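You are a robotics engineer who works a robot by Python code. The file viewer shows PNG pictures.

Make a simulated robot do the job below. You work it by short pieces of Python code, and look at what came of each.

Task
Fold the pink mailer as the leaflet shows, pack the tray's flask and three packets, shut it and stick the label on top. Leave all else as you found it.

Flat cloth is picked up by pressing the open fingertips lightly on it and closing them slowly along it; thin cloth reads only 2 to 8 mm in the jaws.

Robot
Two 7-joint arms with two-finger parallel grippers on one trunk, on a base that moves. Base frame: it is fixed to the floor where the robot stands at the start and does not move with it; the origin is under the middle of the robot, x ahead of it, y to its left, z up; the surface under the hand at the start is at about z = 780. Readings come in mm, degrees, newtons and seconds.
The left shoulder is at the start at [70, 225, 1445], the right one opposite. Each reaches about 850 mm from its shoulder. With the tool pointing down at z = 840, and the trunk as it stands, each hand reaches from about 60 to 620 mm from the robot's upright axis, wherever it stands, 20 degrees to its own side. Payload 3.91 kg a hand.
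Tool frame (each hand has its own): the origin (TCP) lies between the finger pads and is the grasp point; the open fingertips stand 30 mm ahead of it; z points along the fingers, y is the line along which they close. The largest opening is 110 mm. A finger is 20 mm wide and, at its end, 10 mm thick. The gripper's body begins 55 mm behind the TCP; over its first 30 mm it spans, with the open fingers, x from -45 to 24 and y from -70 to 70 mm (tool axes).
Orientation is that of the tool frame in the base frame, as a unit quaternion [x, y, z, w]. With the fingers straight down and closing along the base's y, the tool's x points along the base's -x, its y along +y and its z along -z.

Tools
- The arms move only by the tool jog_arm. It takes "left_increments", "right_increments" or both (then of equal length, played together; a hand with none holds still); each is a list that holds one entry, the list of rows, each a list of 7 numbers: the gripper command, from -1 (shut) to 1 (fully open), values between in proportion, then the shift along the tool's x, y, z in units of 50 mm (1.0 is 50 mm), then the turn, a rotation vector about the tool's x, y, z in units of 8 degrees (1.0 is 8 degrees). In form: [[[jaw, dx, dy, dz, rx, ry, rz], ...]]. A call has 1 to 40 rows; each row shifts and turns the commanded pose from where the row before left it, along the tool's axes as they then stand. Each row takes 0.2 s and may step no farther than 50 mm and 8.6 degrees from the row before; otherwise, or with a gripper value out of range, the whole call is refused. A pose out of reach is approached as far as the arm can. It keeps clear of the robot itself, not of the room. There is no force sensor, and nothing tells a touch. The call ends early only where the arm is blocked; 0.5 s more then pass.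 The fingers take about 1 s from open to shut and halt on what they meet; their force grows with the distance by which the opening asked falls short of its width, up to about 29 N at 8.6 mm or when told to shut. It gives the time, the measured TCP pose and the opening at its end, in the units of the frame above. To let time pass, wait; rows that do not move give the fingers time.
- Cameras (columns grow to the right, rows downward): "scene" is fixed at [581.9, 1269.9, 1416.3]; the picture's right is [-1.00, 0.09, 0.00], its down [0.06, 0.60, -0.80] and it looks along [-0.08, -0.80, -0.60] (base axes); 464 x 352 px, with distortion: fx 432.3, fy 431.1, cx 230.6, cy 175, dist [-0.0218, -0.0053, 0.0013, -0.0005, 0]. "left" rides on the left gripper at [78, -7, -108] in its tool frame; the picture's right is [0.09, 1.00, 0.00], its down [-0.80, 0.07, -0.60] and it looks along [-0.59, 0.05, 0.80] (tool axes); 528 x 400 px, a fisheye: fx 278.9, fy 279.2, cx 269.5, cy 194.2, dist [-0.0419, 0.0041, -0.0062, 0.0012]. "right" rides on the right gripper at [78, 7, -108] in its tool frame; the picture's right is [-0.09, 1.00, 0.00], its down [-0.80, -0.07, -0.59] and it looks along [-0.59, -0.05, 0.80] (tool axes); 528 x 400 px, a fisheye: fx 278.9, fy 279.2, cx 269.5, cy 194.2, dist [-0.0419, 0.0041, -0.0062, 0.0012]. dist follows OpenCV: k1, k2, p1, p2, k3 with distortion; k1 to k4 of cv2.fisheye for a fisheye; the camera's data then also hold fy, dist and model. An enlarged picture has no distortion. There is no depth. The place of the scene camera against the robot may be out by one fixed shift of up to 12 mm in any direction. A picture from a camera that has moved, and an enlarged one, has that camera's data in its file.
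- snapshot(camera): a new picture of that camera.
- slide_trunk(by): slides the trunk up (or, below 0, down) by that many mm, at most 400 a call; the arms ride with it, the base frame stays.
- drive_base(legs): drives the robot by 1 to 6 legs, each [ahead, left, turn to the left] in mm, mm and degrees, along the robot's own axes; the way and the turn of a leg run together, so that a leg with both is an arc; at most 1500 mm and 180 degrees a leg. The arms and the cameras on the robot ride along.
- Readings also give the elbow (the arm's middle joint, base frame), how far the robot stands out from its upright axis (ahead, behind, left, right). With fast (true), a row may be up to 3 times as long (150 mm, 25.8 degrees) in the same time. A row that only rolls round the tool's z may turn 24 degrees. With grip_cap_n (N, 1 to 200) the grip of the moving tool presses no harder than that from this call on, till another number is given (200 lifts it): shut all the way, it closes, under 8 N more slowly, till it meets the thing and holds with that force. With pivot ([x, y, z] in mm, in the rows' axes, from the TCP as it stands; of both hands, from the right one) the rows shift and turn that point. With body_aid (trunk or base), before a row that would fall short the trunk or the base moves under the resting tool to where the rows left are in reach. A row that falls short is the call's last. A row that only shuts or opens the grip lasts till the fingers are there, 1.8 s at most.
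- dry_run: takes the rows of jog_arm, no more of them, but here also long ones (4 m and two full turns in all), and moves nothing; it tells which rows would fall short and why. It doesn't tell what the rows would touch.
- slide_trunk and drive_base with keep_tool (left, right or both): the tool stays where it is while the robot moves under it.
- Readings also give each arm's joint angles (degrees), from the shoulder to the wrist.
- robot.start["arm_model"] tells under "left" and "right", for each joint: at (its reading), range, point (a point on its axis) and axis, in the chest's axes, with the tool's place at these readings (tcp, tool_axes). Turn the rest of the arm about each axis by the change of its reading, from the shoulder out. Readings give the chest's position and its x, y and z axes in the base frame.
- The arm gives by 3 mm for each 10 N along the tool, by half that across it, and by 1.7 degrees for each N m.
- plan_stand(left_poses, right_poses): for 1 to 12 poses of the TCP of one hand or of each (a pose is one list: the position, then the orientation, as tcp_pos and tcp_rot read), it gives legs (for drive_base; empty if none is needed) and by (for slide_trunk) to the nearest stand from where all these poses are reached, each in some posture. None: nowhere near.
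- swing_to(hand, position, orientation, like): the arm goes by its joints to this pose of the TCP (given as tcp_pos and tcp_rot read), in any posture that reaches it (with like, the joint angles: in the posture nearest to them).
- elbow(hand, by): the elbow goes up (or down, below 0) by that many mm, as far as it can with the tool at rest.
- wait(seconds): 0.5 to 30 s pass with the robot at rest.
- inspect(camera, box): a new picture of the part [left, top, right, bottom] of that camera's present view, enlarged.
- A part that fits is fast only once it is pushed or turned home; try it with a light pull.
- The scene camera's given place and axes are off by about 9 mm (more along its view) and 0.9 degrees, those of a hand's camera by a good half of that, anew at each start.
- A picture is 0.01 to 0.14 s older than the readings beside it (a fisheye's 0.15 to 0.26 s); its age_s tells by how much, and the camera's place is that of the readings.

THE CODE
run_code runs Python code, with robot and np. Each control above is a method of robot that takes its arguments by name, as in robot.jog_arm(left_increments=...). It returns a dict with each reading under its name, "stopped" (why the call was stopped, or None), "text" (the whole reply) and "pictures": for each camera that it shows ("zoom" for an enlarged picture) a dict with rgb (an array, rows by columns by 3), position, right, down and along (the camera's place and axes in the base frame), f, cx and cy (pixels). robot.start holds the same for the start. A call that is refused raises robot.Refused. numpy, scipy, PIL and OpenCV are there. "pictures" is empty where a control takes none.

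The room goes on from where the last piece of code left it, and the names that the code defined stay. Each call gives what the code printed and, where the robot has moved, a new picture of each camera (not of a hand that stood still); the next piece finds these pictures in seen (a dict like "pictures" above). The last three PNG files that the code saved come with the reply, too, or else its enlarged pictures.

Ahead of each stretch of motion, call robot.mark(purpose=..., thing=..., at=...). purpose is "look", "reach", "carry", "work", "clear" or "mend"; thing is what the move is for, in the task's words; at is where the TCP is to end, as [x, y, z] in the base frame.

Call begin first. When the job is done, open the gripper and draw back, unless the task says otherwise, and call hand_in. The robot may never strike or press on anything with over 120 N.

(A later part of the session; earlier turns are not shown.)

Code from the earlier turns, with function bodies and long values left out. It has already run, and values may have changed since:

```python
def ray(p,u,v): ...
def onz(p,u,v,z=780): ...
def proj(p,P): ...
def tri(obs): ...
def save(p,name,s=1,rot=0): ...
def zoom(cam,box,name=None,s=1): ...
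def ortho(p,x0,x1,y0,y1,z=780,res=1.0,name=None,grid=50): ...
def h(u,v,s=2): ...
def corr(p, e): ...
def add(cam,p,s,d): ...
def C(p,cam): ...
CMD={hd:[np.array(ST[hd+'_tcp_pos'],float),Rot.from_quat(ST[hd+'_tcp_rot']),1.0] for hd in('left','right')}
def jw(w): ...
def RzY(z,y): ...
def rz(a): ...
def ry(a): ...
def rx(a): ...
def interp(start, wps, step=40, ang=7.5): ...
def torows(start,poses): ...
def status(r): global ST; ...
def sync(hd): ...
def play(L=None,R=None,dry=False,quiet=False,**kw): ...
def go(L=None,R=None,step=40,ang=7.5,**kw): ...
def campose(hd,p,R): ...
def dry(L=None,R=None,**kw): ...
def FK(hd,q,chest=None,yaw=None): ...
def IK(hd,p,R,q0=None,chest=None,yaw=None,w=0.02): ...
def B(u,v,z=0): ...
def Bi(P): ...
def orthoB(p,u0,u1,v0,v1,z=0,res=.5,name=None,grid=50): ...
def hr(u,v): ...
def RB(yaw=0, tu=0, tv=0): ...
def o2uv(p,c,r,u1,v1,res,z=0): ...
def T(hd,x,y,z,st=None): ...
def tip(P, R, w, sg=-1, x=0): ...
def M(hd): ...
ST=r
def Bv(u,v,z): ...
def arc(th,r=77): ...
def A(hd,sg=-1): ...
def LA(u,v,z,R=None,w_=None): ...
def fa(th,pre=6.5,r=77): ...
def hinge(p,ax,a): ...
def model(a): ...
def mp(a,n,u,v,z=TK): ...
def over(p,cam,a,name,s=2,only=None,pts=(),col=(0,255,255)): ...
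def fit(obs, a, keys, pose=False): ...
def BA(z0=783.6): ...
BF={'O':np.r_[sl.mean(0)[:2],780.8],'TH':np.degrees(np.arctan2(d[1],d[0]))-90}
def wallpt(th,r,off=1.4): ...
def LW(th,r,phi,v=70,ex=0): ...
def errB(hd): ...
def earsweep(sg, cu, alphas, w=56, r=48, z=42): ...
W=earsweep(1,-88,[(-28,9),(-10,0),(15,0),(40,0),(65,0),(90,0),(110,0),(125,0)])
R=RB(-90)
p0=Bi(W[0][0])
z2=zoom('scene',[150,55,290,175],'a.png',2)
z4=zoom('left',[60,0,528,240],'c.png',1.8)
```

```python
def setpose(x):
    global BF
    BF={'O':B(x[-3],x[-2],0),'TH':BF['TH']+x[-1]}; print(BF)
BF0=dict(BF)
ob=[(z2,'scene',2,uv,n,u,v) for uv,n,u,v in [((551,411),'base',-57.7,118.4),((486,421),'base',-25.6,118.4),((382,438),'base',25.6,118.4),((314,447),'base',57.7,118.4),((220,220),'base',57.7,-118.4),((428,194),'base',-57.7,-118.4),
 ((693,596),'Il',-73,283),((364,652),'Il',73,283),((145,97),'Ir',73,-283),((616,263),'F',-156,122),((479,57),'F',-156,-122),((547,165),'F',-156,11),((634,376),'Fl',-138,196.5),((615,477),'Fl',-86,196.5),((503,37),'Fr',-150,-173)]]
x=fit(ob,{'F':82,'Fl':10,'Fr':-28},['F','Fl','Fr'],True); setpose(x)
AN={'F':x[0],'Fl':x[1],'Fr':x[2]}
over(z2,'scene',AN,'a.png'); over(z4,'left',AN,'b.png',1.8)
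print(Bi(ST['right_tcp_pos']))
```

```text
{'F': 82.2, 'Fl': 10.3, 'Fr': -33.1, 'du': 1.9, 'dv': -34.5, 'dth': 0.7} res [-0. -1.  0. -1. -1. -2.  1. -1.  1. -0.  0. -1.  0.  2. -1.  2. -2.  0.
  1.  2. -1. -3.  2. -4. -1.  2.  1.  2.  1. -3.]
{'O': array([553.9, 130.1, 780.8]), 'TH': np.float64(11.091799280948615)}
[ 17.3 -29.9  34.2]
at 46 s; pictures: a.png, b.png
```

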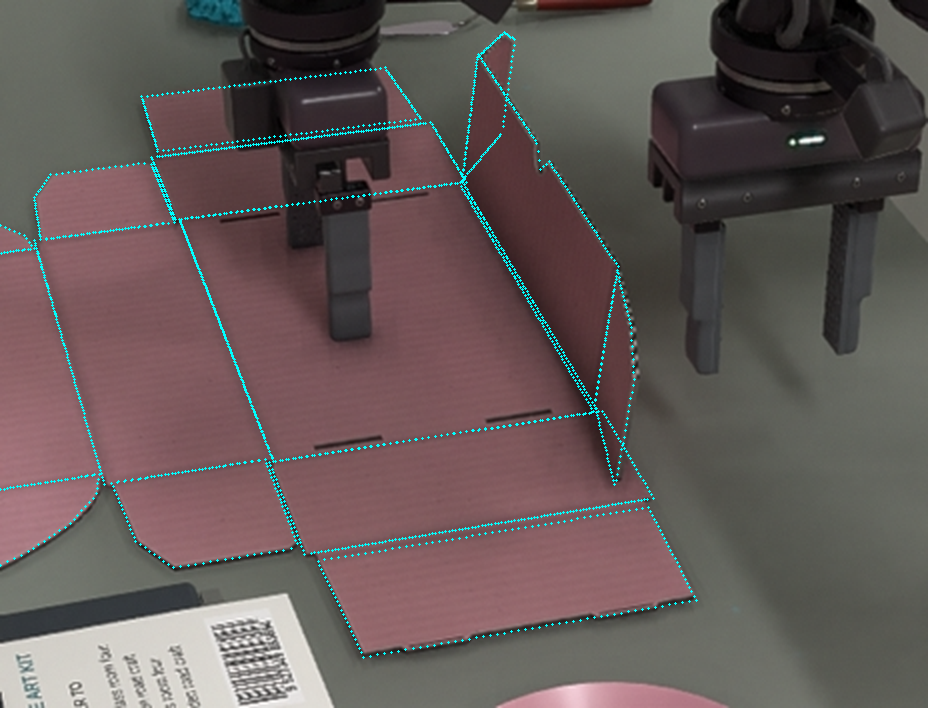

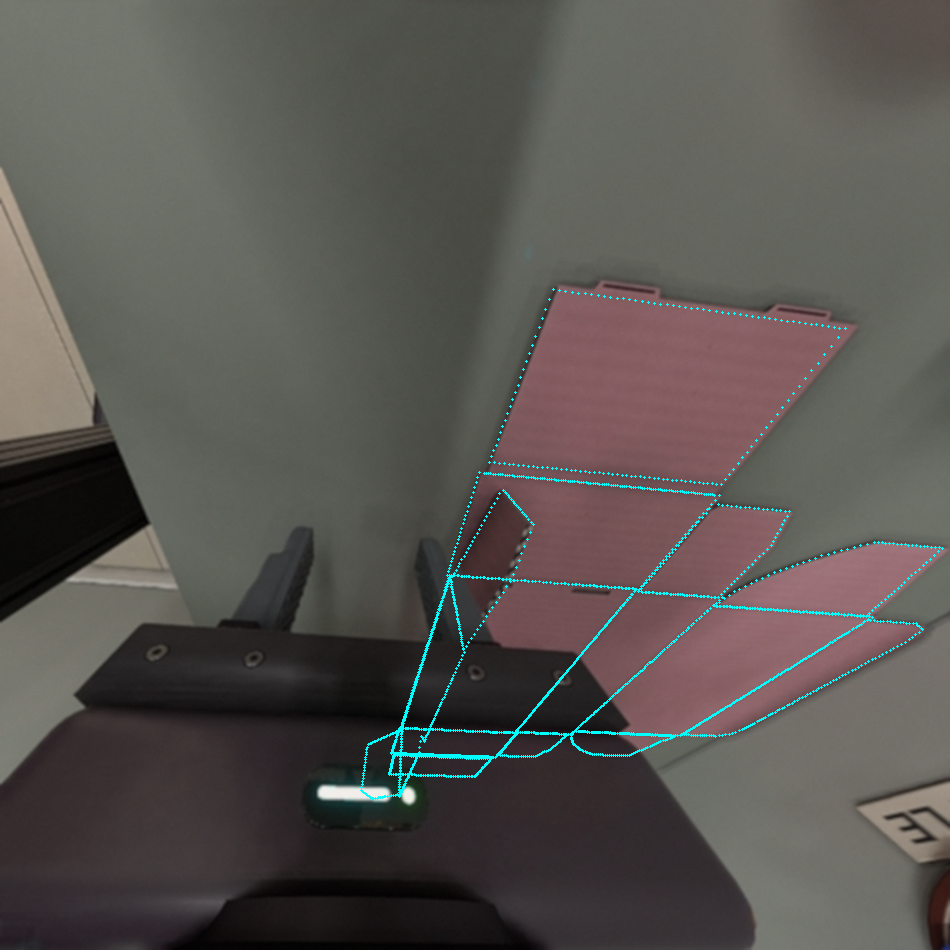

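```python
def att(a,n,P,zdir,xdir):
    # tool pose riding on panel n: P in flat-blank coordinates
    Hm=model(a)[n][0]; Rm=Hm[:3,:3]
    z=Rm@np.array(zdir,float); x=Rm@np.array(xdir,float)
    return B(*(Hm@np.r_[P,1])[:3]), rz(BF['TH'])*RzY(z,np.cross(z,x))
def fear(sg,al,h_=62,r=50,F=None):
    n='Fl' if sg>0 else 'Fr'
    return att({'F':AN['F'] if F is None else F,n:al},n,(-79-h_,sg*(122.5+r),1.4),(1,0,0),(0,-sg,0))
pa,Ra=fear(1,AN['Fl'],h_=118)
pg,Rg=fear(1,AN['Fl'])
p0=Bi(CMD['left'][0]); print(p0,Bi(pa),Bi(pg))
Wapp=[(B(-148,175,115),RB(-55),jw(44),4),(B(-130,185,130),RB(10),jw(36)),(pa,Ra,jw(30)),(pg,Rg,jw(30),3)]
Wtw=[fear(1,a,F=82)+(-1,1) for a in np.linspace(AN['Fl'],148,18)[1:]]
print(dry(L=Wapp,ang=8.4)['text'],len(interp(CMD['left'],Wapp,40,8.4)))
print(dry(L=Wapp+Wtw,ang=8.4)['text'])
```

```text
[-149.8  168.3   74. ] [-86.3 171.7 119.5] [-78.7 171.7  64. ]
left hand would fall short: row 7, 8, 9, 10, 11, 12, 13, 14, 15, 16, 17, 18, 19, 20, 21, 22 (row 7: the arm would meet the robot's body; short by 2.0 mm and 5.0 degrees; another posture of the arm reaches the last pose; with body_aid the robot looks for a place from which the rows are in reach) 25
left hand would fall short: row 4, 5, 6, 7, 8, 9, 10, 11, 12, 13, 14, 15, 16, 17, 18, 19, 20 (row 4: the arm would meet the robot's body; short by 2.0 mm and 5.0 degrees; another posture of the arm reaches the last pose; with body_aid the robot looks for a place from which the rows are in reach)
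at 46 s; pictures: scene
```

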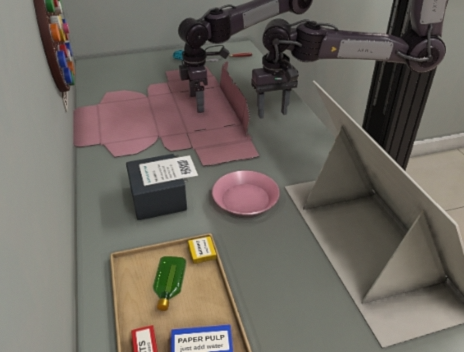

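```python
pa,Ra=fear(1,AN['Fl'],h_=114)
for tu in (14,20,26):
    Wapp=[(B(-146,172,85),RB(-55,tu),jw(44),4),(B(-130,178,108),RB(30,tu),jw(36)),(pa,Ra,jw(30)),(pg,Rg,jw(30),3)]
    print(tu,dry(L=Wapp,ang=8.4)['text'][:170],len(interp(CMD['left'],Wapp,40,8.4)))
    print(dry(L=Wapp+Wtw,ang=8.4)['text'][:200])
```

```text
14 every row is in reach 25
every row is in reach
20 every row is in reach 26
every row is in reach
26 every row is in reach 27
every row is in reach
at 46 s; pictures: scene
```

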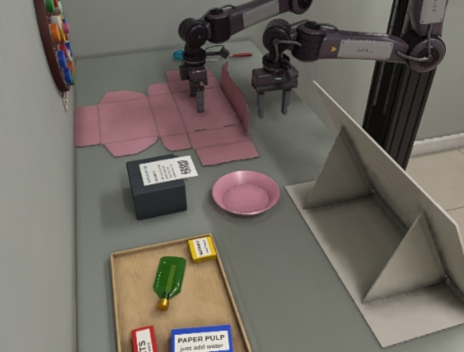

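```python
tu=14
Wapp=[(B(-146,172,85),RB(-55,tu),jw(44),4),(B(-130,178,108),RB(30,tu),jw(36)),(pa,Ra,jw(30)),(pg,Rg,jw(24),3),(pg,Rg,-1,1)]
robot.mark(purpose='reach',thing='pink mailer, left front ear',at=pg.tolist())
r=go(L=Wapp,ang=8.4)
def errs(*hs):
    for hd in hs or ('left','right'):
        print(hd,'at',Bi(ST[hd+'_tcp_pos']),'err',errB(hd),rz(-BF['TH']).apply(np.degrees((M(hd)[1]*CMD[hd][1].inv()).as_rotvec())),'w',ST[hd+'_grip_width'])
errs()
if ST['left_grip_width']<6 and np.linalg.norm(errB('left'))<4:
    robot.mark(purpose='work',thing='pink mailer, left front ear',at=Wtw[-1][0].tolist())
    r=go(L=Wtw[:10],quiet=True); errs()
z2=zoom('scene',[170,55,290,165]); over(z2,'scene',{**AN,'Fl':91},'a.png',only=['F','Fl','Fr','base'])
```

```text
left [444.1 282.8 844.7] err [ 0.5 -0.7 -0.1] [ 0.1  0.3 -0.3] w 2.3 J [  3   3 -28  96  58 -90  50]
right [576.6 104.2 815. ] err [1.5 0.2 6.7] [-0.1 -0.2 -0. ] w 92.0 J [ 23  -8 -18  62   6 -86  13]
t 52.8 stopped None base [27.7, 68.2, 10.0] chest [30.5, 72.6, 1310.3]
left at [-78.4 171.   63.9] err [ 0.3 -0.7 -0.1] [ 0.2  0.3 -0.3] w 2.3
right at [ 17.3 -29.8  34.2] err [ 1.6 -0.1  6.7] [-0.1 -0.2 -0. ] w 92.0
left at [-37.1 121.8  70.2] err [ 1.5 -0.1  0.5] [-0.1 -0.1  0.2] w 2.3
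right at [ 17.4 -29.4  34.2] err [1.6 0.3 6.7] [-0.1 -0.1 -0. ] w 92.0
at 55 s; pictures: scene, left, a.png
```

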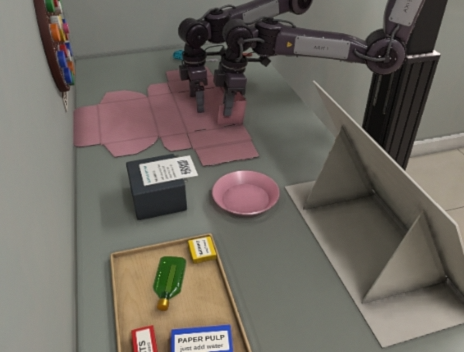

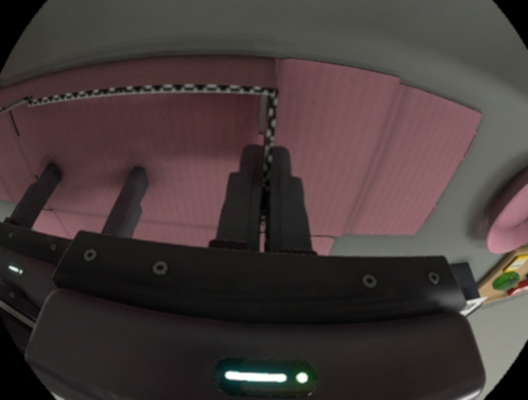

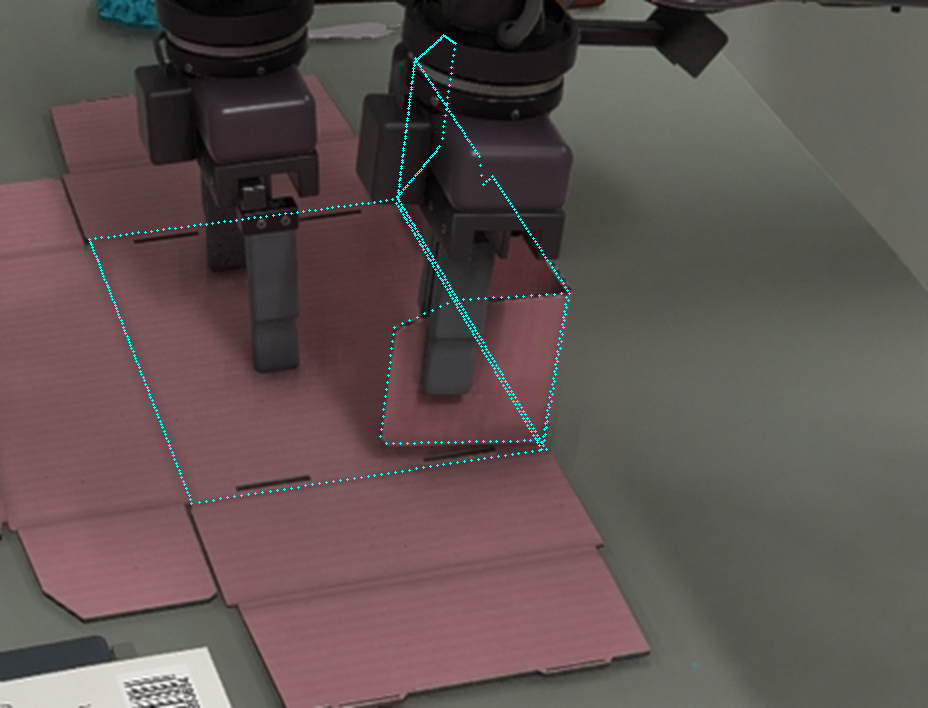

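```python
r=go(L=Wtw[10:15],quiet=True); errs('left')
if np.linalg.norm(errB('left'))<3.5:
    r=go(L=Wtw[15:],quiet=True); errs('left')
z=zoom('left',[100,0,400,240],'b.png',1.5)
robot.mark(purpose='clear',thing='pink mailer, left front ear',at=fear(1,90,h_=118,F=82)[0].tolist())
r=go(L=[fear(1,a,F=82)+(-1,1) for a in (140,132,124,116,108)]+[fear(1,100,F=82)+(jw(20),1),fear(1,92,F=82)+(jw(40),1),fear(1,88,h_=75,F=82)+(jw(50),1),fear(1,88,h_=100,F=82)+(jw(50),1),fear(1,88,h_=118,F=80)+(jw(50),1)],quiet=True); errs()
z2=zoom('scene',[170,55,290,165]); over(z2,'scene',{**AN,'Fl':80},'a.png',only=['F','Fl','Fr','base'])
```

```text
left at [-50.5  89.3  68.8] err [ 0.6 -0.7  0.9] [ 0.  -0.2 -0.2] w 2.3
left at [-61.1  79.2  67.7] err [ 0.6 -1.8  1.3] [-0.2  0.  -0. ] w 2.3
left at [-51.8 124.  125.4] err [-1.  -0.7 -0.8] [-0.1 -0.1  0.2] w 50.3
right at [ 17.2 -28.9  31.3] err [1.4 0.8 3.8] [-0.1 -0.2 -0. ] w 92.0
at 60 s; pictures: scene, left, b.png, a.png
```

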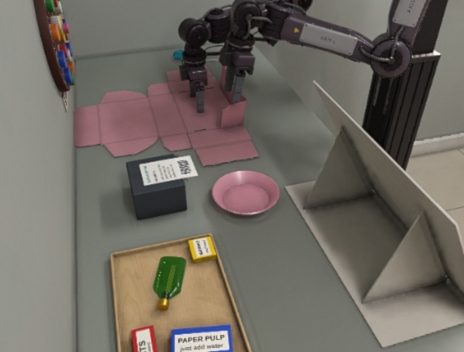

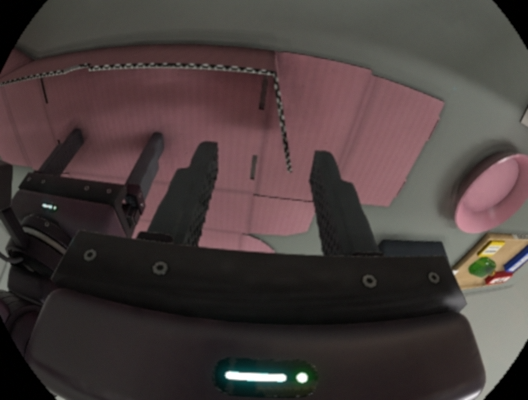

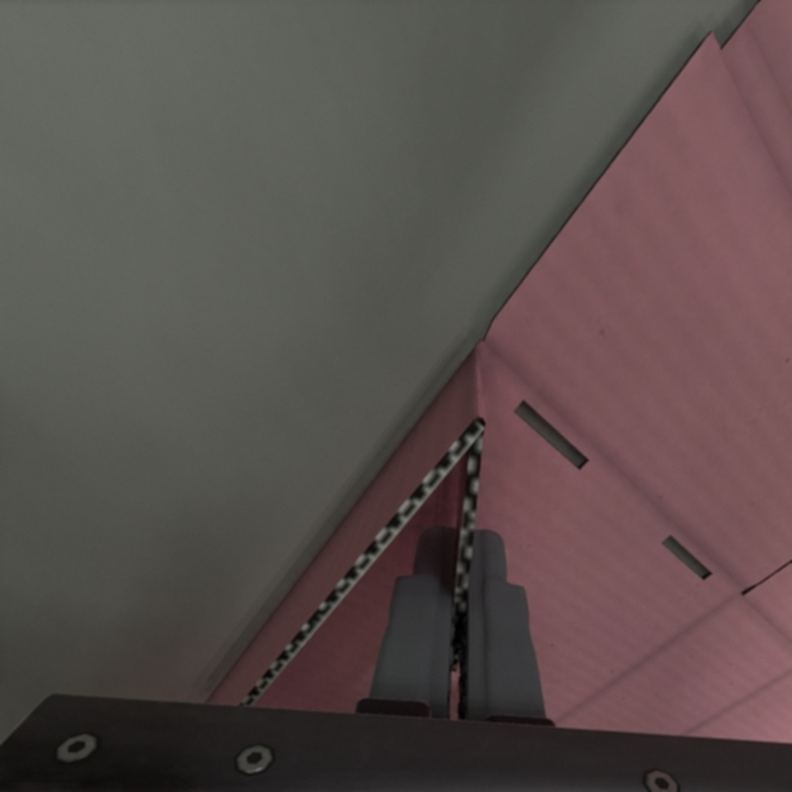

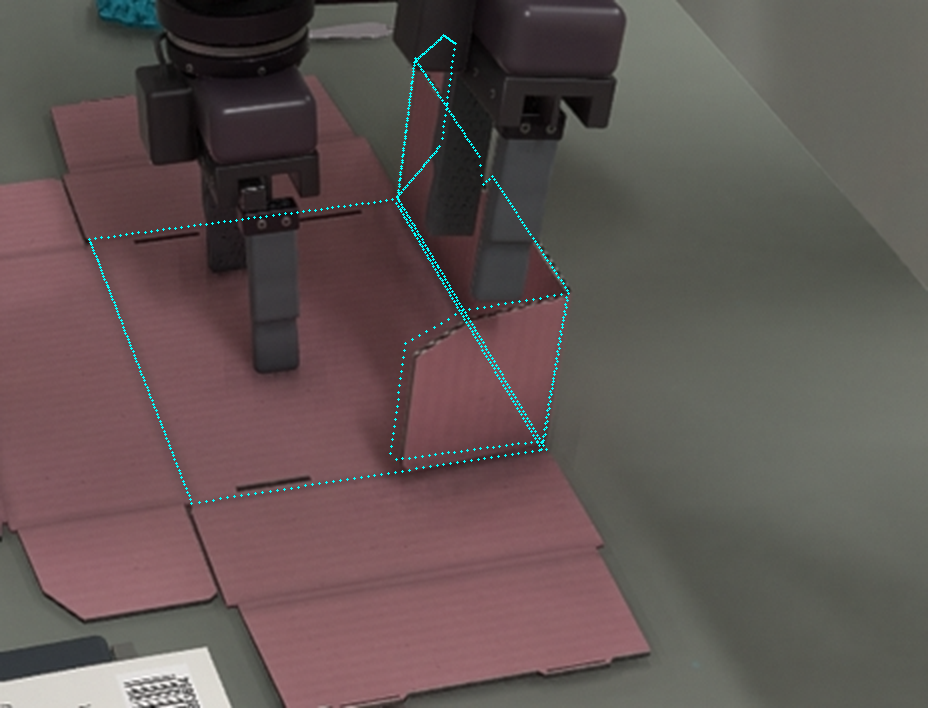

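```python
AN['Fl']=72
sh=Bv(-85,34,0); pr=CMD['right'][0]+sh+np.array([0,0,-1.0])
BF={'O':BF['O']+sh,'TH':BF['TH']}
def SA(sg,u,v,z,phi,w=88,yaw=0):
    # outer finger (on side sg) has its inner end edge at (u, sg*v, z); phi leans the hand outward
    R=RB(yaw,0,-sg*phi); fs=sg if abs(yaw)<90 else -sg
    return (tip(B(u,sg*v,z),R,w,fs),R,jw(w))
robot.mark(purpose='carry',thing='pink mailer',at=pr.tolist())
Wl=[(B(70,135,125),RB(0,5),jw(70),2),SA(1,112,208,50,3.5)+(4,)]
print(dry(L=Wl,R=[(pr,None,None,6)])['text'])
r=go(L=Wl,R=[(pr,None,None,6)],quiet=True); errs()
z2=zoom('scene',[130,55,310,185]); over(z2,'scene',AN,'a.png')
z4=zoom('left',[100,0,480,240]); over(z4,'left',AN,'b.png',1.8)
```

```text
every row is in reach
left at [112.6 165.4  85.6] err [ 0.6 -0.5  3. ] [-0.4  0.  -0.1] w 88.3
right at [ 20.5 -30.9  33. ] err [ 4.8 -1.2  6.5] [ 0.1 -0.8 -0. ] w 91.5
at 62 s; pictures: scene, right, left, a.png, b.png
```

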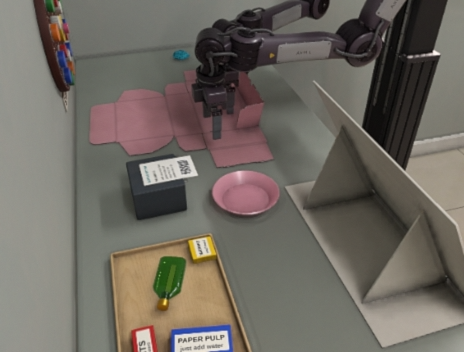

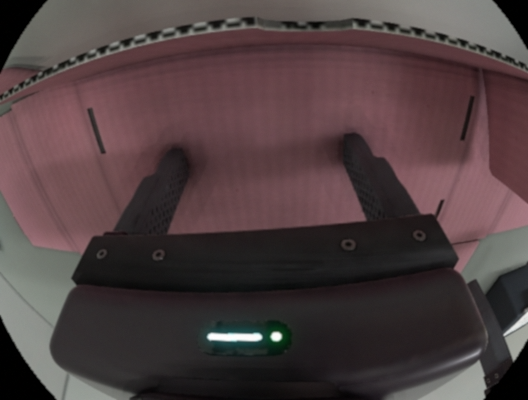

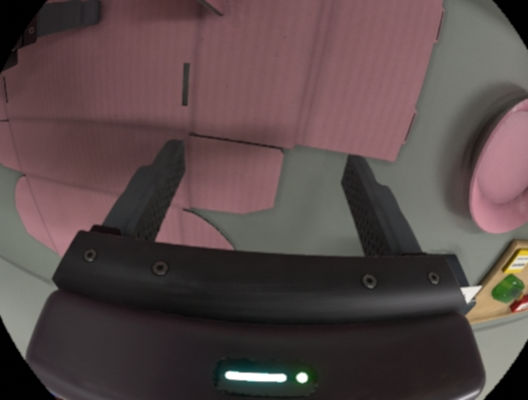

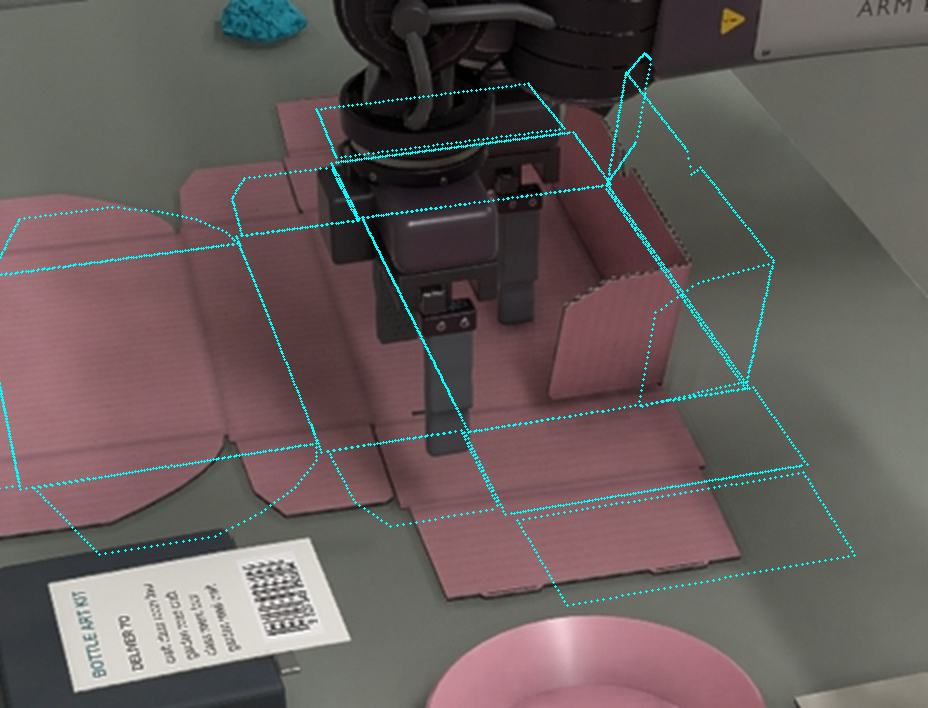

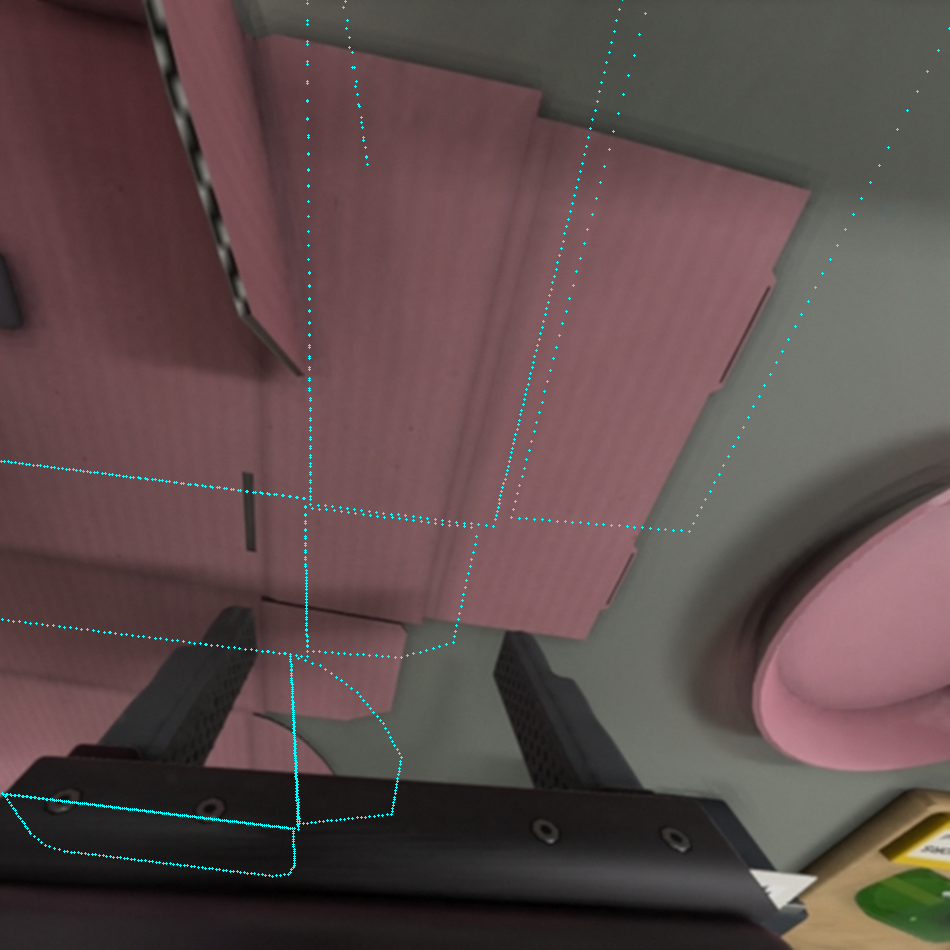

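```python
ob=[(z2,'scene',2,uv,n,u,v) for uv,n,u,v in [((739,553),'Il',-73,283),((447,597),'Il',73,283),((276,104),'Ir',73,-283),((704,465),'Sl',-81,203),((287,514),'Bl',138,196.5)]]
ob+=[(z4,'left',1.8,uv,n,u,v) for uv,n,u,v in [((811,190),'Il',-73,283),((586,638),'Il',73,283),((542,91),'Sl',-81,203),((248,473),'base',25.6,118.4),((251,551),'base',57.7,118.4),((391,711),'Bl',138,196.5)]]
x=fit(ob,AN,[],True); setpose(x)
over(z4,'left',AN,'b.png',1.8); errs()
```

```text
{'du': 40.6, 'dv': -17.1, 'dth': -2.8} res [-2.  2. -3. -0. -4. -2.  1. -0. -5. -1. -3.  1. -1.  0.  3. -5.  1. -0.
  1. -1.  1.  0.]
{'O': array([507.1, 138.2, 780.8]), 'TH': np.float64(8.27644135690845)}
left at [ 62.9 185.8  85.6] err [ 0.6 -0.5  3. ] [-0.4  0.  -0.1] w 88.3
right at [-19.4 -14.8  33. ] err [ 4.8 -1.   6.5] [ 0.2 -0.8 -0. ] w 91.5
at 62 s; pictures: b.png
```

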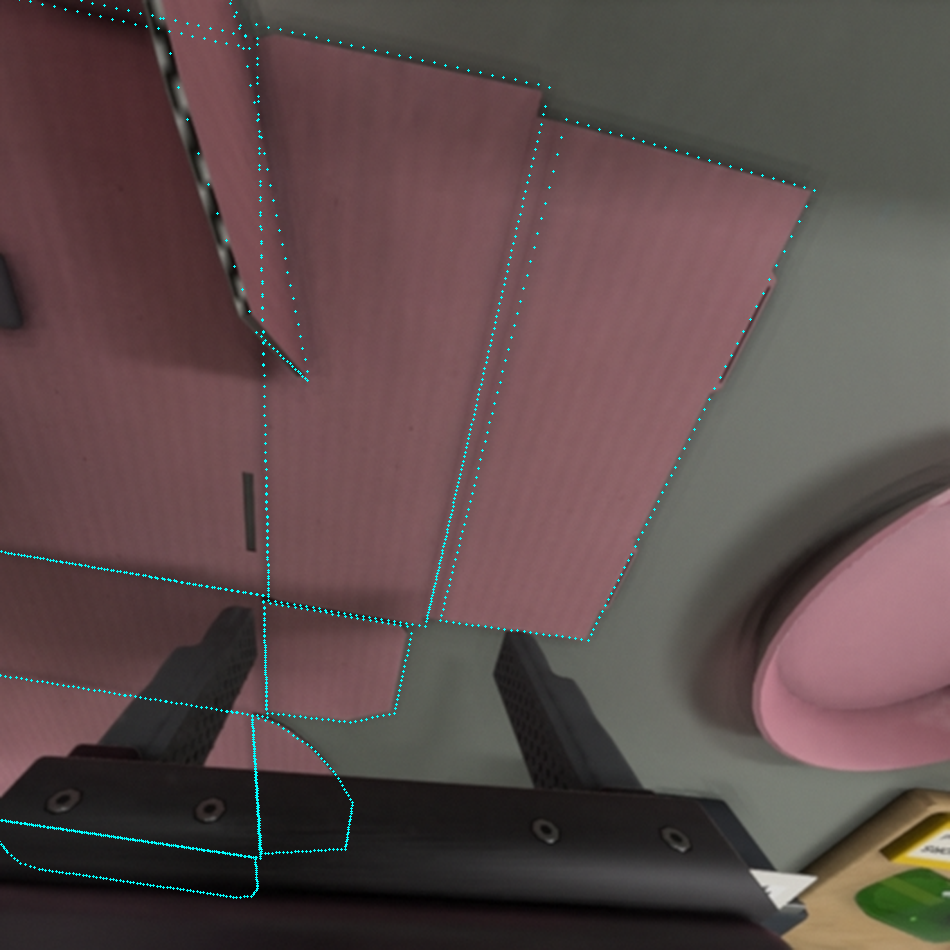

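```python
def Af(hd,sg):  # inner end edge of the finger that lies on box side sg
    a,b=A(hd,1),A(hd,-1); return a if a[1]*sg>b[1]*sg else b
def edgept(c,r,th,pre):
    t=np.radians(th); return c+(r-pre)*np.cos(t),(r-pre)*np.sin(t)
pr=CMD['right'][0]+Bv(3.5,-0.7,-1.5)
robot.mark(purpose='reach',thing='pink mailer, left back ear',at=SA(1,110,192,-1.3,3.5)[0].tolist())
r=go(L=[SA(1,110,205,16,3.5)+(2,),SA(1,110,202,-1.3,3.5)+(2,),SA(1,110,191.5,-1.3,3.5)+(2,)],R=[(pr,None,None,2)],quiet=True); errs(); print(Af('left',1))
robot.mark(purpose='work',thing='pink mailer, left back ear',at=SA(1,110,*edgept(122.5,74,50,5),3.5)[0].tolist())
r=go(L=[SA(1,110,*edgept(122.5,74,a,5),3.5)+(1,) for a in (5,12,20,29)],quiet=True); errs('left'); print(Af('left',1))
z2=zoom('scene',[150,80,250,170],'a.png',2)
```

```text
left at [109.8 152.1  32.6] err [-0.2  2.7  1.3] [0.4 0.1 0.2] w 89.7
right at [-19.3 -14.7  32.9] err [ 1.4 -0.2  7.9] [-0.  -0.5 -0.2] w 91.6
[109.5 195.3   0.2]
left at [109.1 140.8  67.7] err [-0.9  0.   1.6] [0.1 0.  0.1] w 88.2
[109.  183.   35.1]
at 65 s; pictures: scene, left, a.png
```

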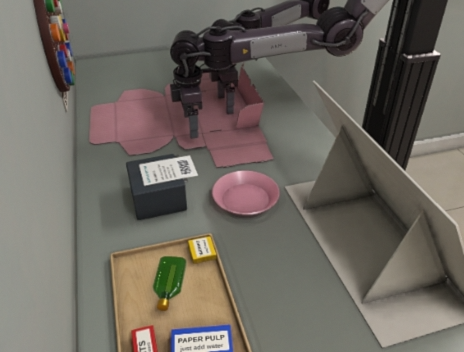

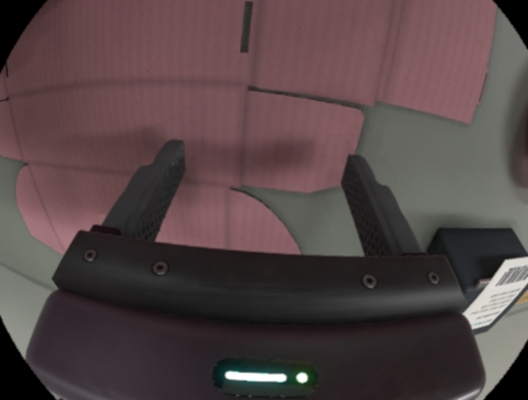

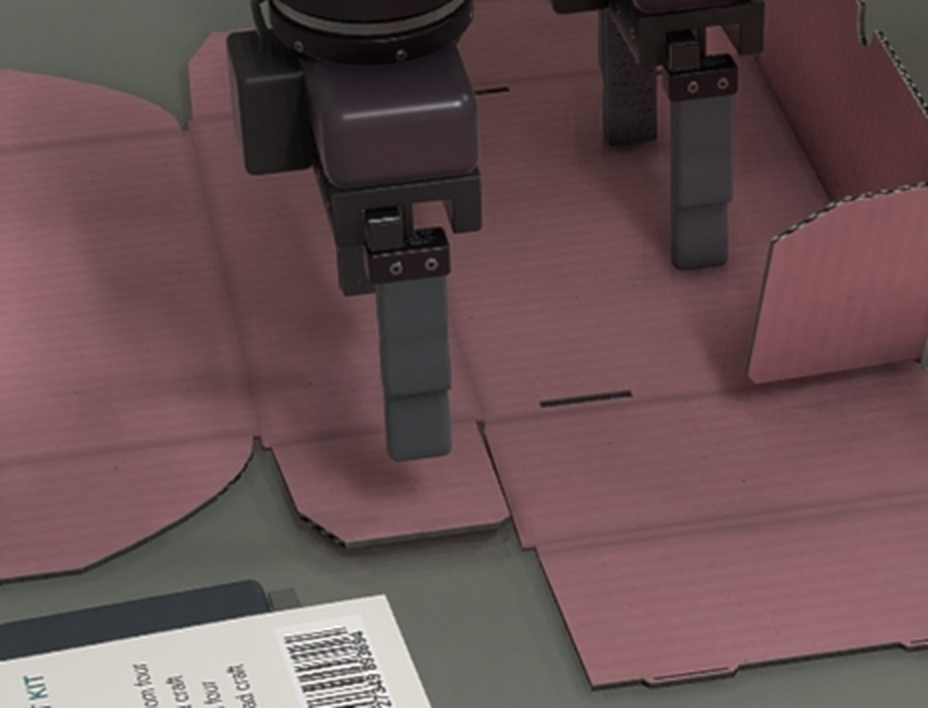

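```python
z4=zoom('left',[200,0,420,220],'b.png',1.8)
ob=[(z2,'scene',2,uv,n,u,v) for uv,n,u,v in [((592,684),'Il',73,283),((541,404),'base',57.7,118.4),((631,393),'base',25.6,118.4),((345,540),'Bl',138,196.5),((302,514),'Bl',150,171.5),((497,523),'Bl',86,196.5),((509,90),'base',25.6,-118.4),((86,569),'Dl',224,181)]]
x=fit(ob,AN,['Bl'],True)
```

```text
{'Bl': 4.8, 'du': -1.4, 'dv': 2.0, 'dth': -0.1} res [ 2.  2.  1.  0.  1.  0.  1.  3. -3. -3.  5. -1. -1. -1. -7. -2.]
at 65 s; pictures: b.png
```

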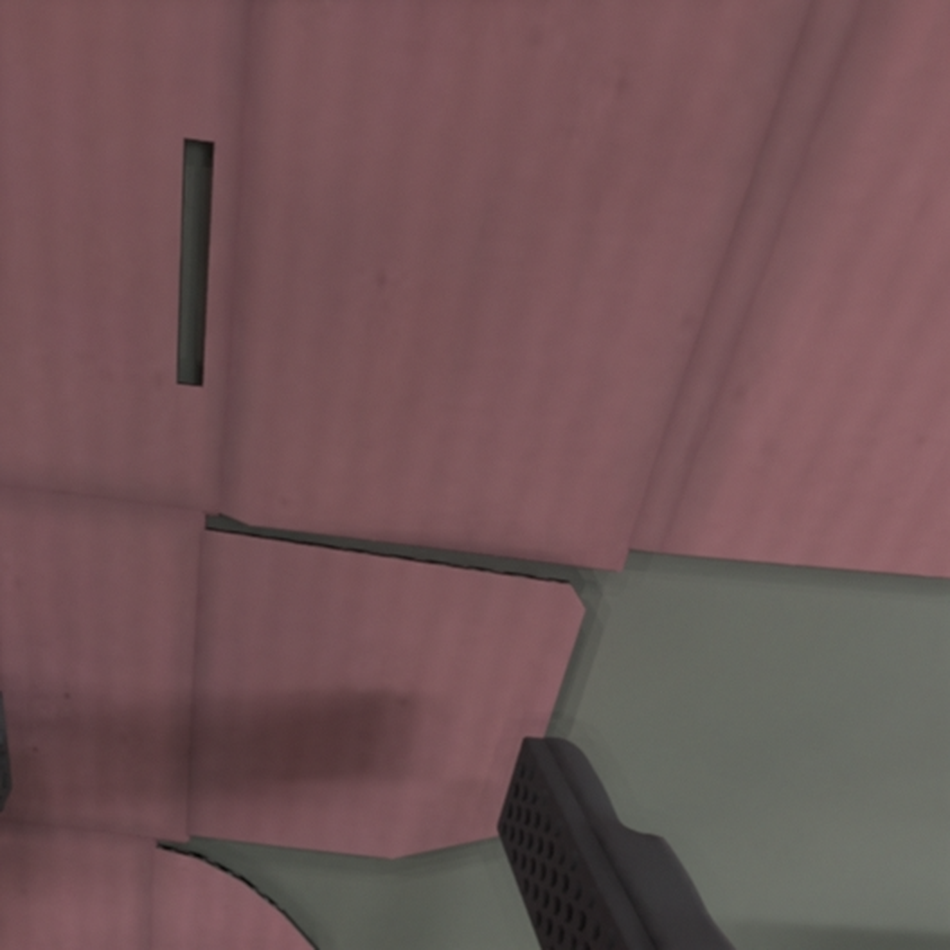

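```python
def corner(c,r,th): t=np.radians(th); return np.array([c+r*np.cos(t)+1.4*np.sin(t),1.4+r*np.sin(t)-1.4*np.cos(t)])
def scoop(sg,u,c,r,th,phi,d,pre,w=88):
    f=np.radians(phi); v,z=corner(c,r,th)+d*np.array([-np.sin(f),-np.cos(f)]); return SA(sg,u,v-pre,z,phi,w)+(1,)
def face(sg,u,c,r,th,phi,w): v,z=corner(c,r,th); return SA(sg,u,v,z,phi,w)+(1,)
def earscoop(sg,z0=1.6):
    W0=[SA(sg,110,203,30,10)+(1,),SA(sg,110,203,12,15)+(1,),SA(sg,110,201,z0,15)+(1,),SA(sg,110,191.5,z0,15)+(2,)]
    W1=[scoop(sg,110,122.5,74,14,20,6.5,3.5),scoop(sg,110,122.5,74,25,26,8.5,3.5),scoop(sg,110,122.5,74,40,28,14,2)]
    W2=[face(sg,110,122.5,55,62,28,80),face(sg,110,122.5,56,82,26,70),face(sg,110,122.5,57,102,24,60),face(sg,110,122.5,58,122,22,50),face(sg,110,122.5,58,140,20,50)]
    W3=[face(sg,110,122.5,58,152,18,50)]
    return W0,W1,W2,W3
W0,W1,W2,W3=earscoop(1)
print(dry(L=W0+W1+W2+W3)['text'])
robot.mark(purpose='work',thing='pink mailer, left back ear',at=W3[-1][0].tolist())
r=go(L=W0+W1,quiet=True); errs('left'); print(Af('left',1))
z4=zoom('left',[200,0,420,220],'b.png',1.5)
```

```text
every row is in reach
left at [111.8 146.2  83.9] err [ 1.8 -0.6  1.2] [ 0.  -0.   0.1] w 88.8
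[111.8 171.3  36.6]
at 67 s; pictures: scene, left, b.png
```

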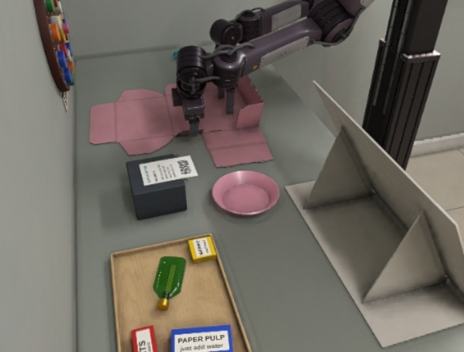

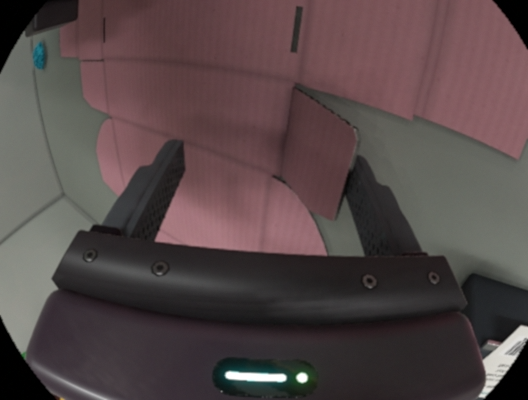

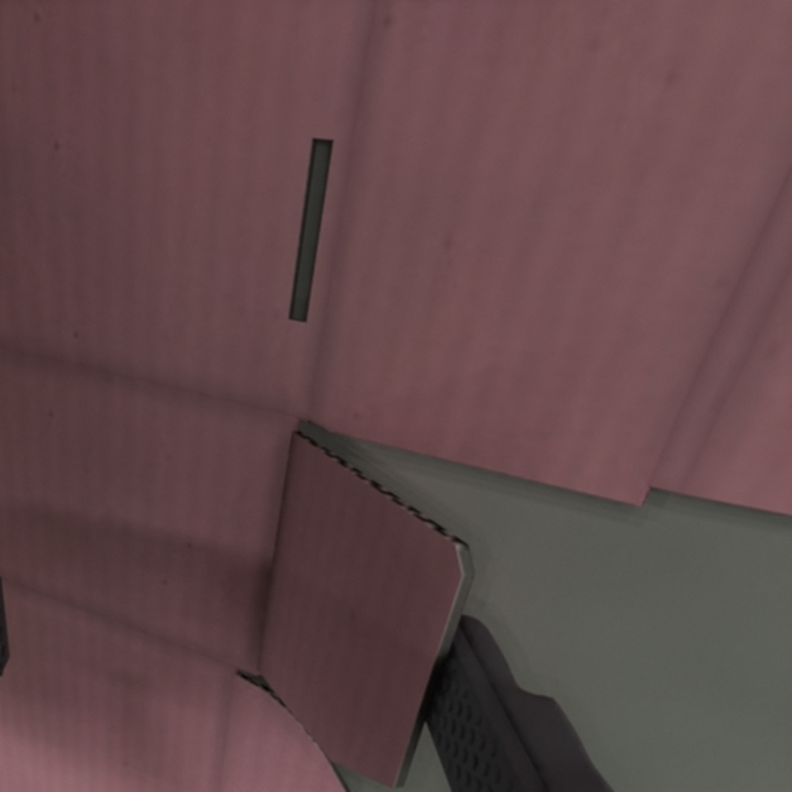

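```python
r=go(L=W2,quiet=True); errs('left')
if np.linalg.norm(errB('left'))<4.5:
    r=go(L=W3,quiet=True); errs('left')
z4=zoom('left',[200,0,420,220],'b.png',1.5)
robot.mark(purpose='reach',thing='pink mailer, left side flap',at=SA(1,0,292,25,3.5)[0].tolist())
Wb=[face(1,110,122.5,60,130,20,50),face(1,110,122.5,63,105,18,50),face(1,110,122.5,72,85,14,50),SA(1,105,165,88,10,56)+(1,),SA(1,70,235,88,6,70)+(2,),SA(1,0,293,30,3.5)+(3,)]
print(dry(L=Wb)['text'])
r=go(L=Wb,quiet=True); errs()
z2=zoom('scene',[140,55,300,180]); over(z2,'scene',{**AN,'Bl':80},'a.png')
z4=zoom('left',[100,0,480,240]); over(z4,'left',{**AN,'Bl':80},'c.png',1.8)
```

```text
left at [109.4  64.6  77.3] err [-0.6 -1.2  0.8] [ 0.3 -0.1 -0. ] w 50.1
left at [110.   57.   67.5] err [-0.  -0.4  1.4] [0.  0.  0.1] w 50.1
left hand would fall short: row 7, 8, 9 (row 7: the arm would meet the robot's body; short by 17.0 mm and 0.0 degrees; another posture of the arm reaches the last pose; with body_aid the robot looks for a place from which the rows are in reach)
left at [  1.2 251.9  64.1] err [1.2 1.  1.5] [-0.2 -0.2  0.1] w 88.0
right at [-19.  -14.9  32.9] err [ 1.7 -0.3  7.9] [-0.  -0.2 -0.2] w 91.6
at 72 s; pictures: scene, left, b.png, a.png, c.png
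```

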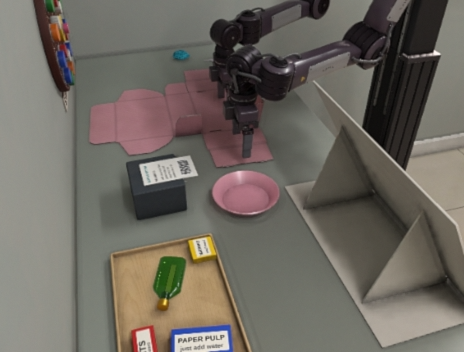

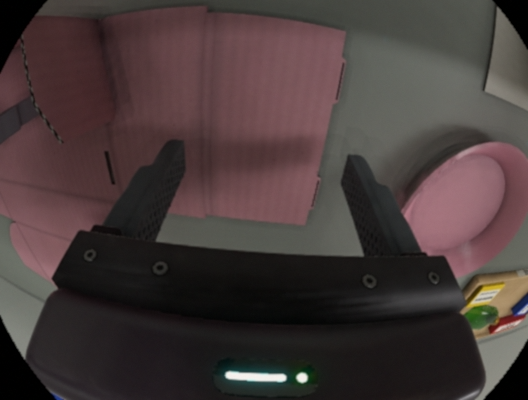

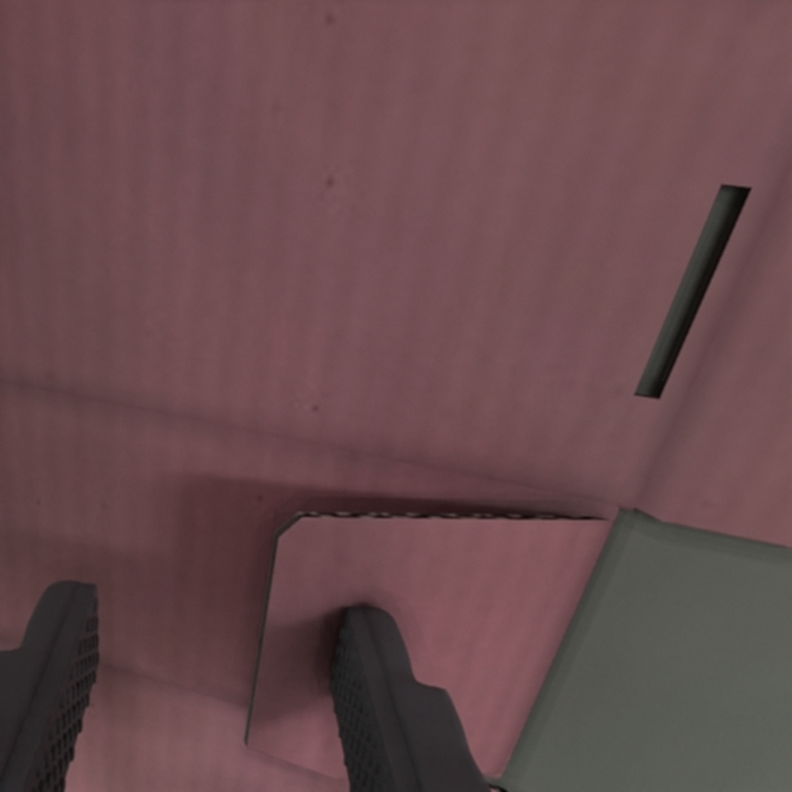

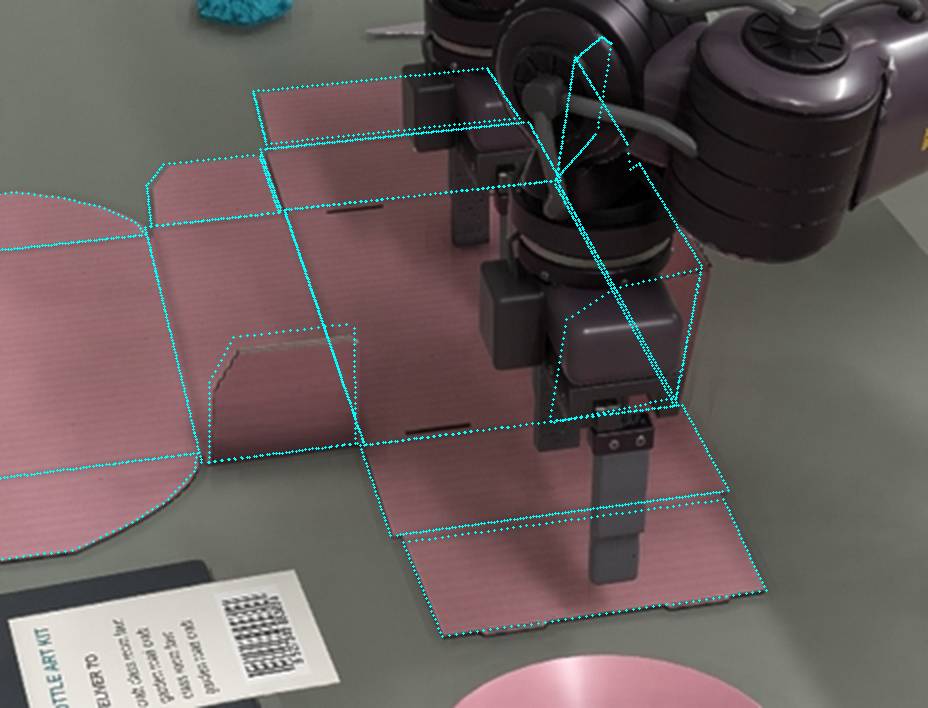

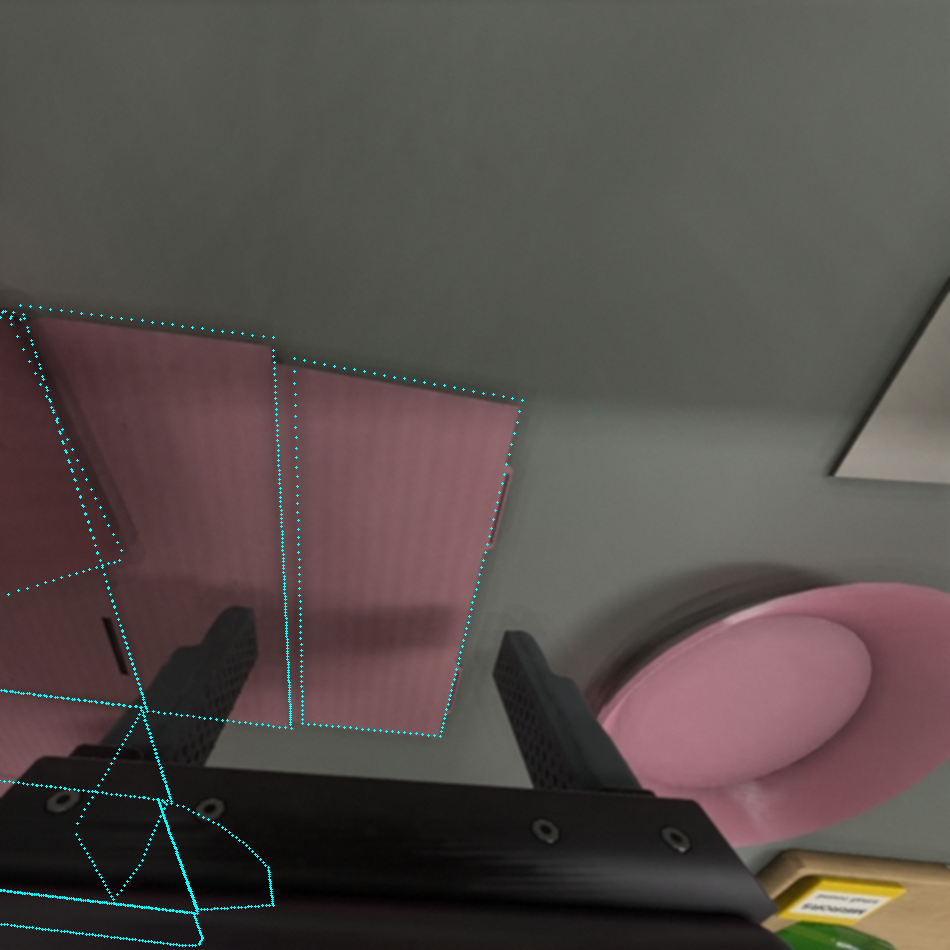

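```python
AN['Bl']=70
robot.mark(purpose='work',thing='pink mailer, left side flap',at=SA(1,0,*edgept(208.5,75,42,6),3.5)[0].tolist())
W0=[SA(1,0,290,12,3.5)+(1,),SA(1,0,289,-1.3,3.5)+(2,),SA(1,0,276.5,-1.3,3.5)+(2,)]
W1=[SA(1,0,*edgept(208.5,75,a,7),3.5)+(1,) for a in (5,12,20,28,35,42)]
d=dry(L=W0+W1)['text']; print(d)
if 'every row' in d:
    r=go(L=W0,quiet=True); errs('left'); print(Af('left',1))
    r=go(L=W1,quiet=True); errs('left'); print(Af('left',1))
z4=zoom('left',[200,0,420,220],'b.png',1.5)
```

```text
every row is in reach
left at [  1.1 240.5  32.4] err [1.1 6.1 1.1] [ 0.7 -0.1  0.1] w 89.9
[  1.1 283.9   0.3]
left at [  0.2 223.5  80.7] err [0.2 6.5 2.6] [ 1.2 -0.3 -0. ] w 89.7
[  0.3 267.1  48.9]
at 76 s; pictures: scene, left, b.png
```

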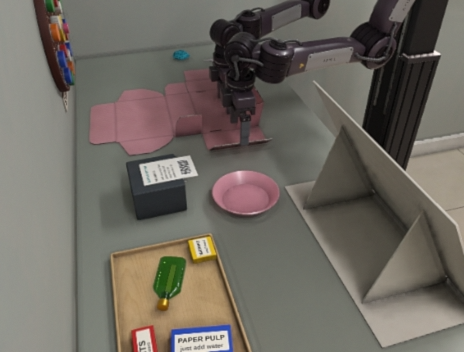

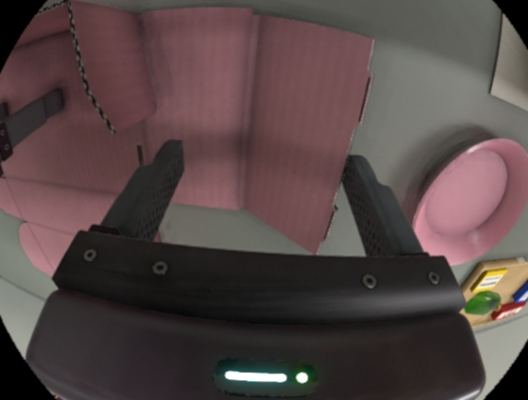

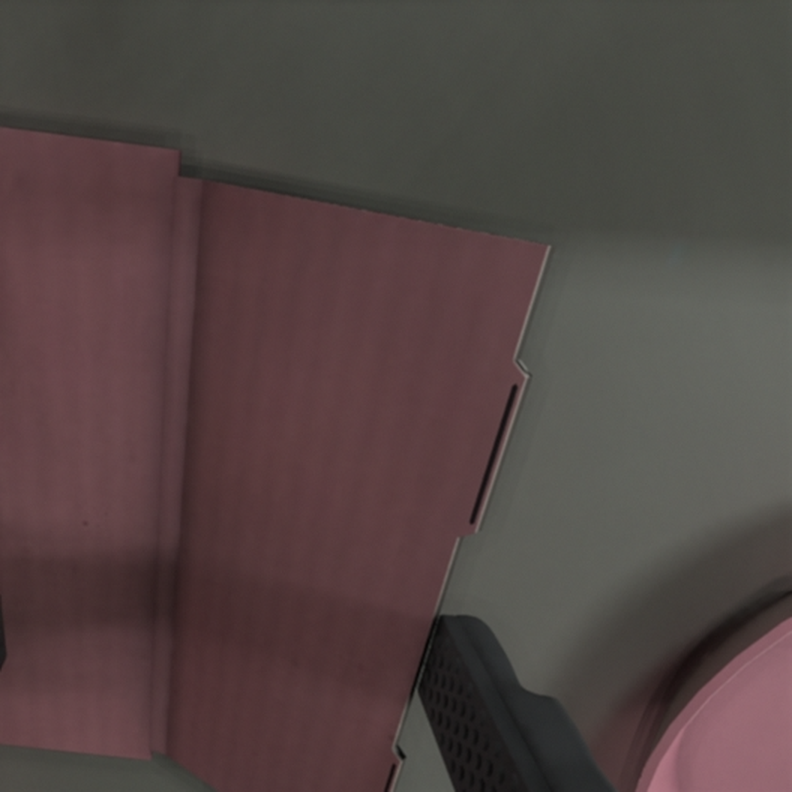

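```python
W1=[SA(1,0,*edgept(208,76.5,a,6),3.5)+(1,) for a in (50,57,63)]
W2=[SA(1,0,252,80,3.5)+(1,),SA(1,0,245,90,3.5)+(1,)]
d=dry(L=W1+W2)['text']; print(d)
r=go(L=W1,quiet=True); errs('left'); print(Af('left',1))
robot.mark(purpose='clear',thing='pink mailer, left side flap',at=W2[-1][0].tolist())
r=go(L=[SA(1,0,250,76,6)+(1,),SA(1,5,246,84,8)+(1,)],quiet=True); errs()
z2=zoom('scene',[140,55,300,180]); over(z2,'scene',{**AN,'Rl':8,'Il':8},'a.png')
z4=zoom('left',[100,0,480,240]); over(z4,'left',{**AN,'Rl':8,'Il':8},'c.png',1.8)
```

```text
left hand would fall short: row 1, 2, 4, 5 (row 1: the arm would meet the robot's body; short by 11.0 mm and 0.0 degrees; another posture of the arm reaches the last pose; with body_aid the robot looks for a place from which the rows are in reach)
left at [  0.2 223.5  80.6] err [  0.2  25.5 -14.8] [ 1.2 -0.3 -0. ] w 89.7
[  0.3 267.1  48.8]
left at [  0.2 223.5  80.6] err [ -4.8  16.8 -39.2] [ 5.7 -0.3  0. ] w 89.7
right at [-19.1 -15.2  32.9] err [ 1.7 -0.6  7.9] [-0.  -0.2 -0. ] w 91.6
at 77 s; pictures: scene, a.png, c.png
```

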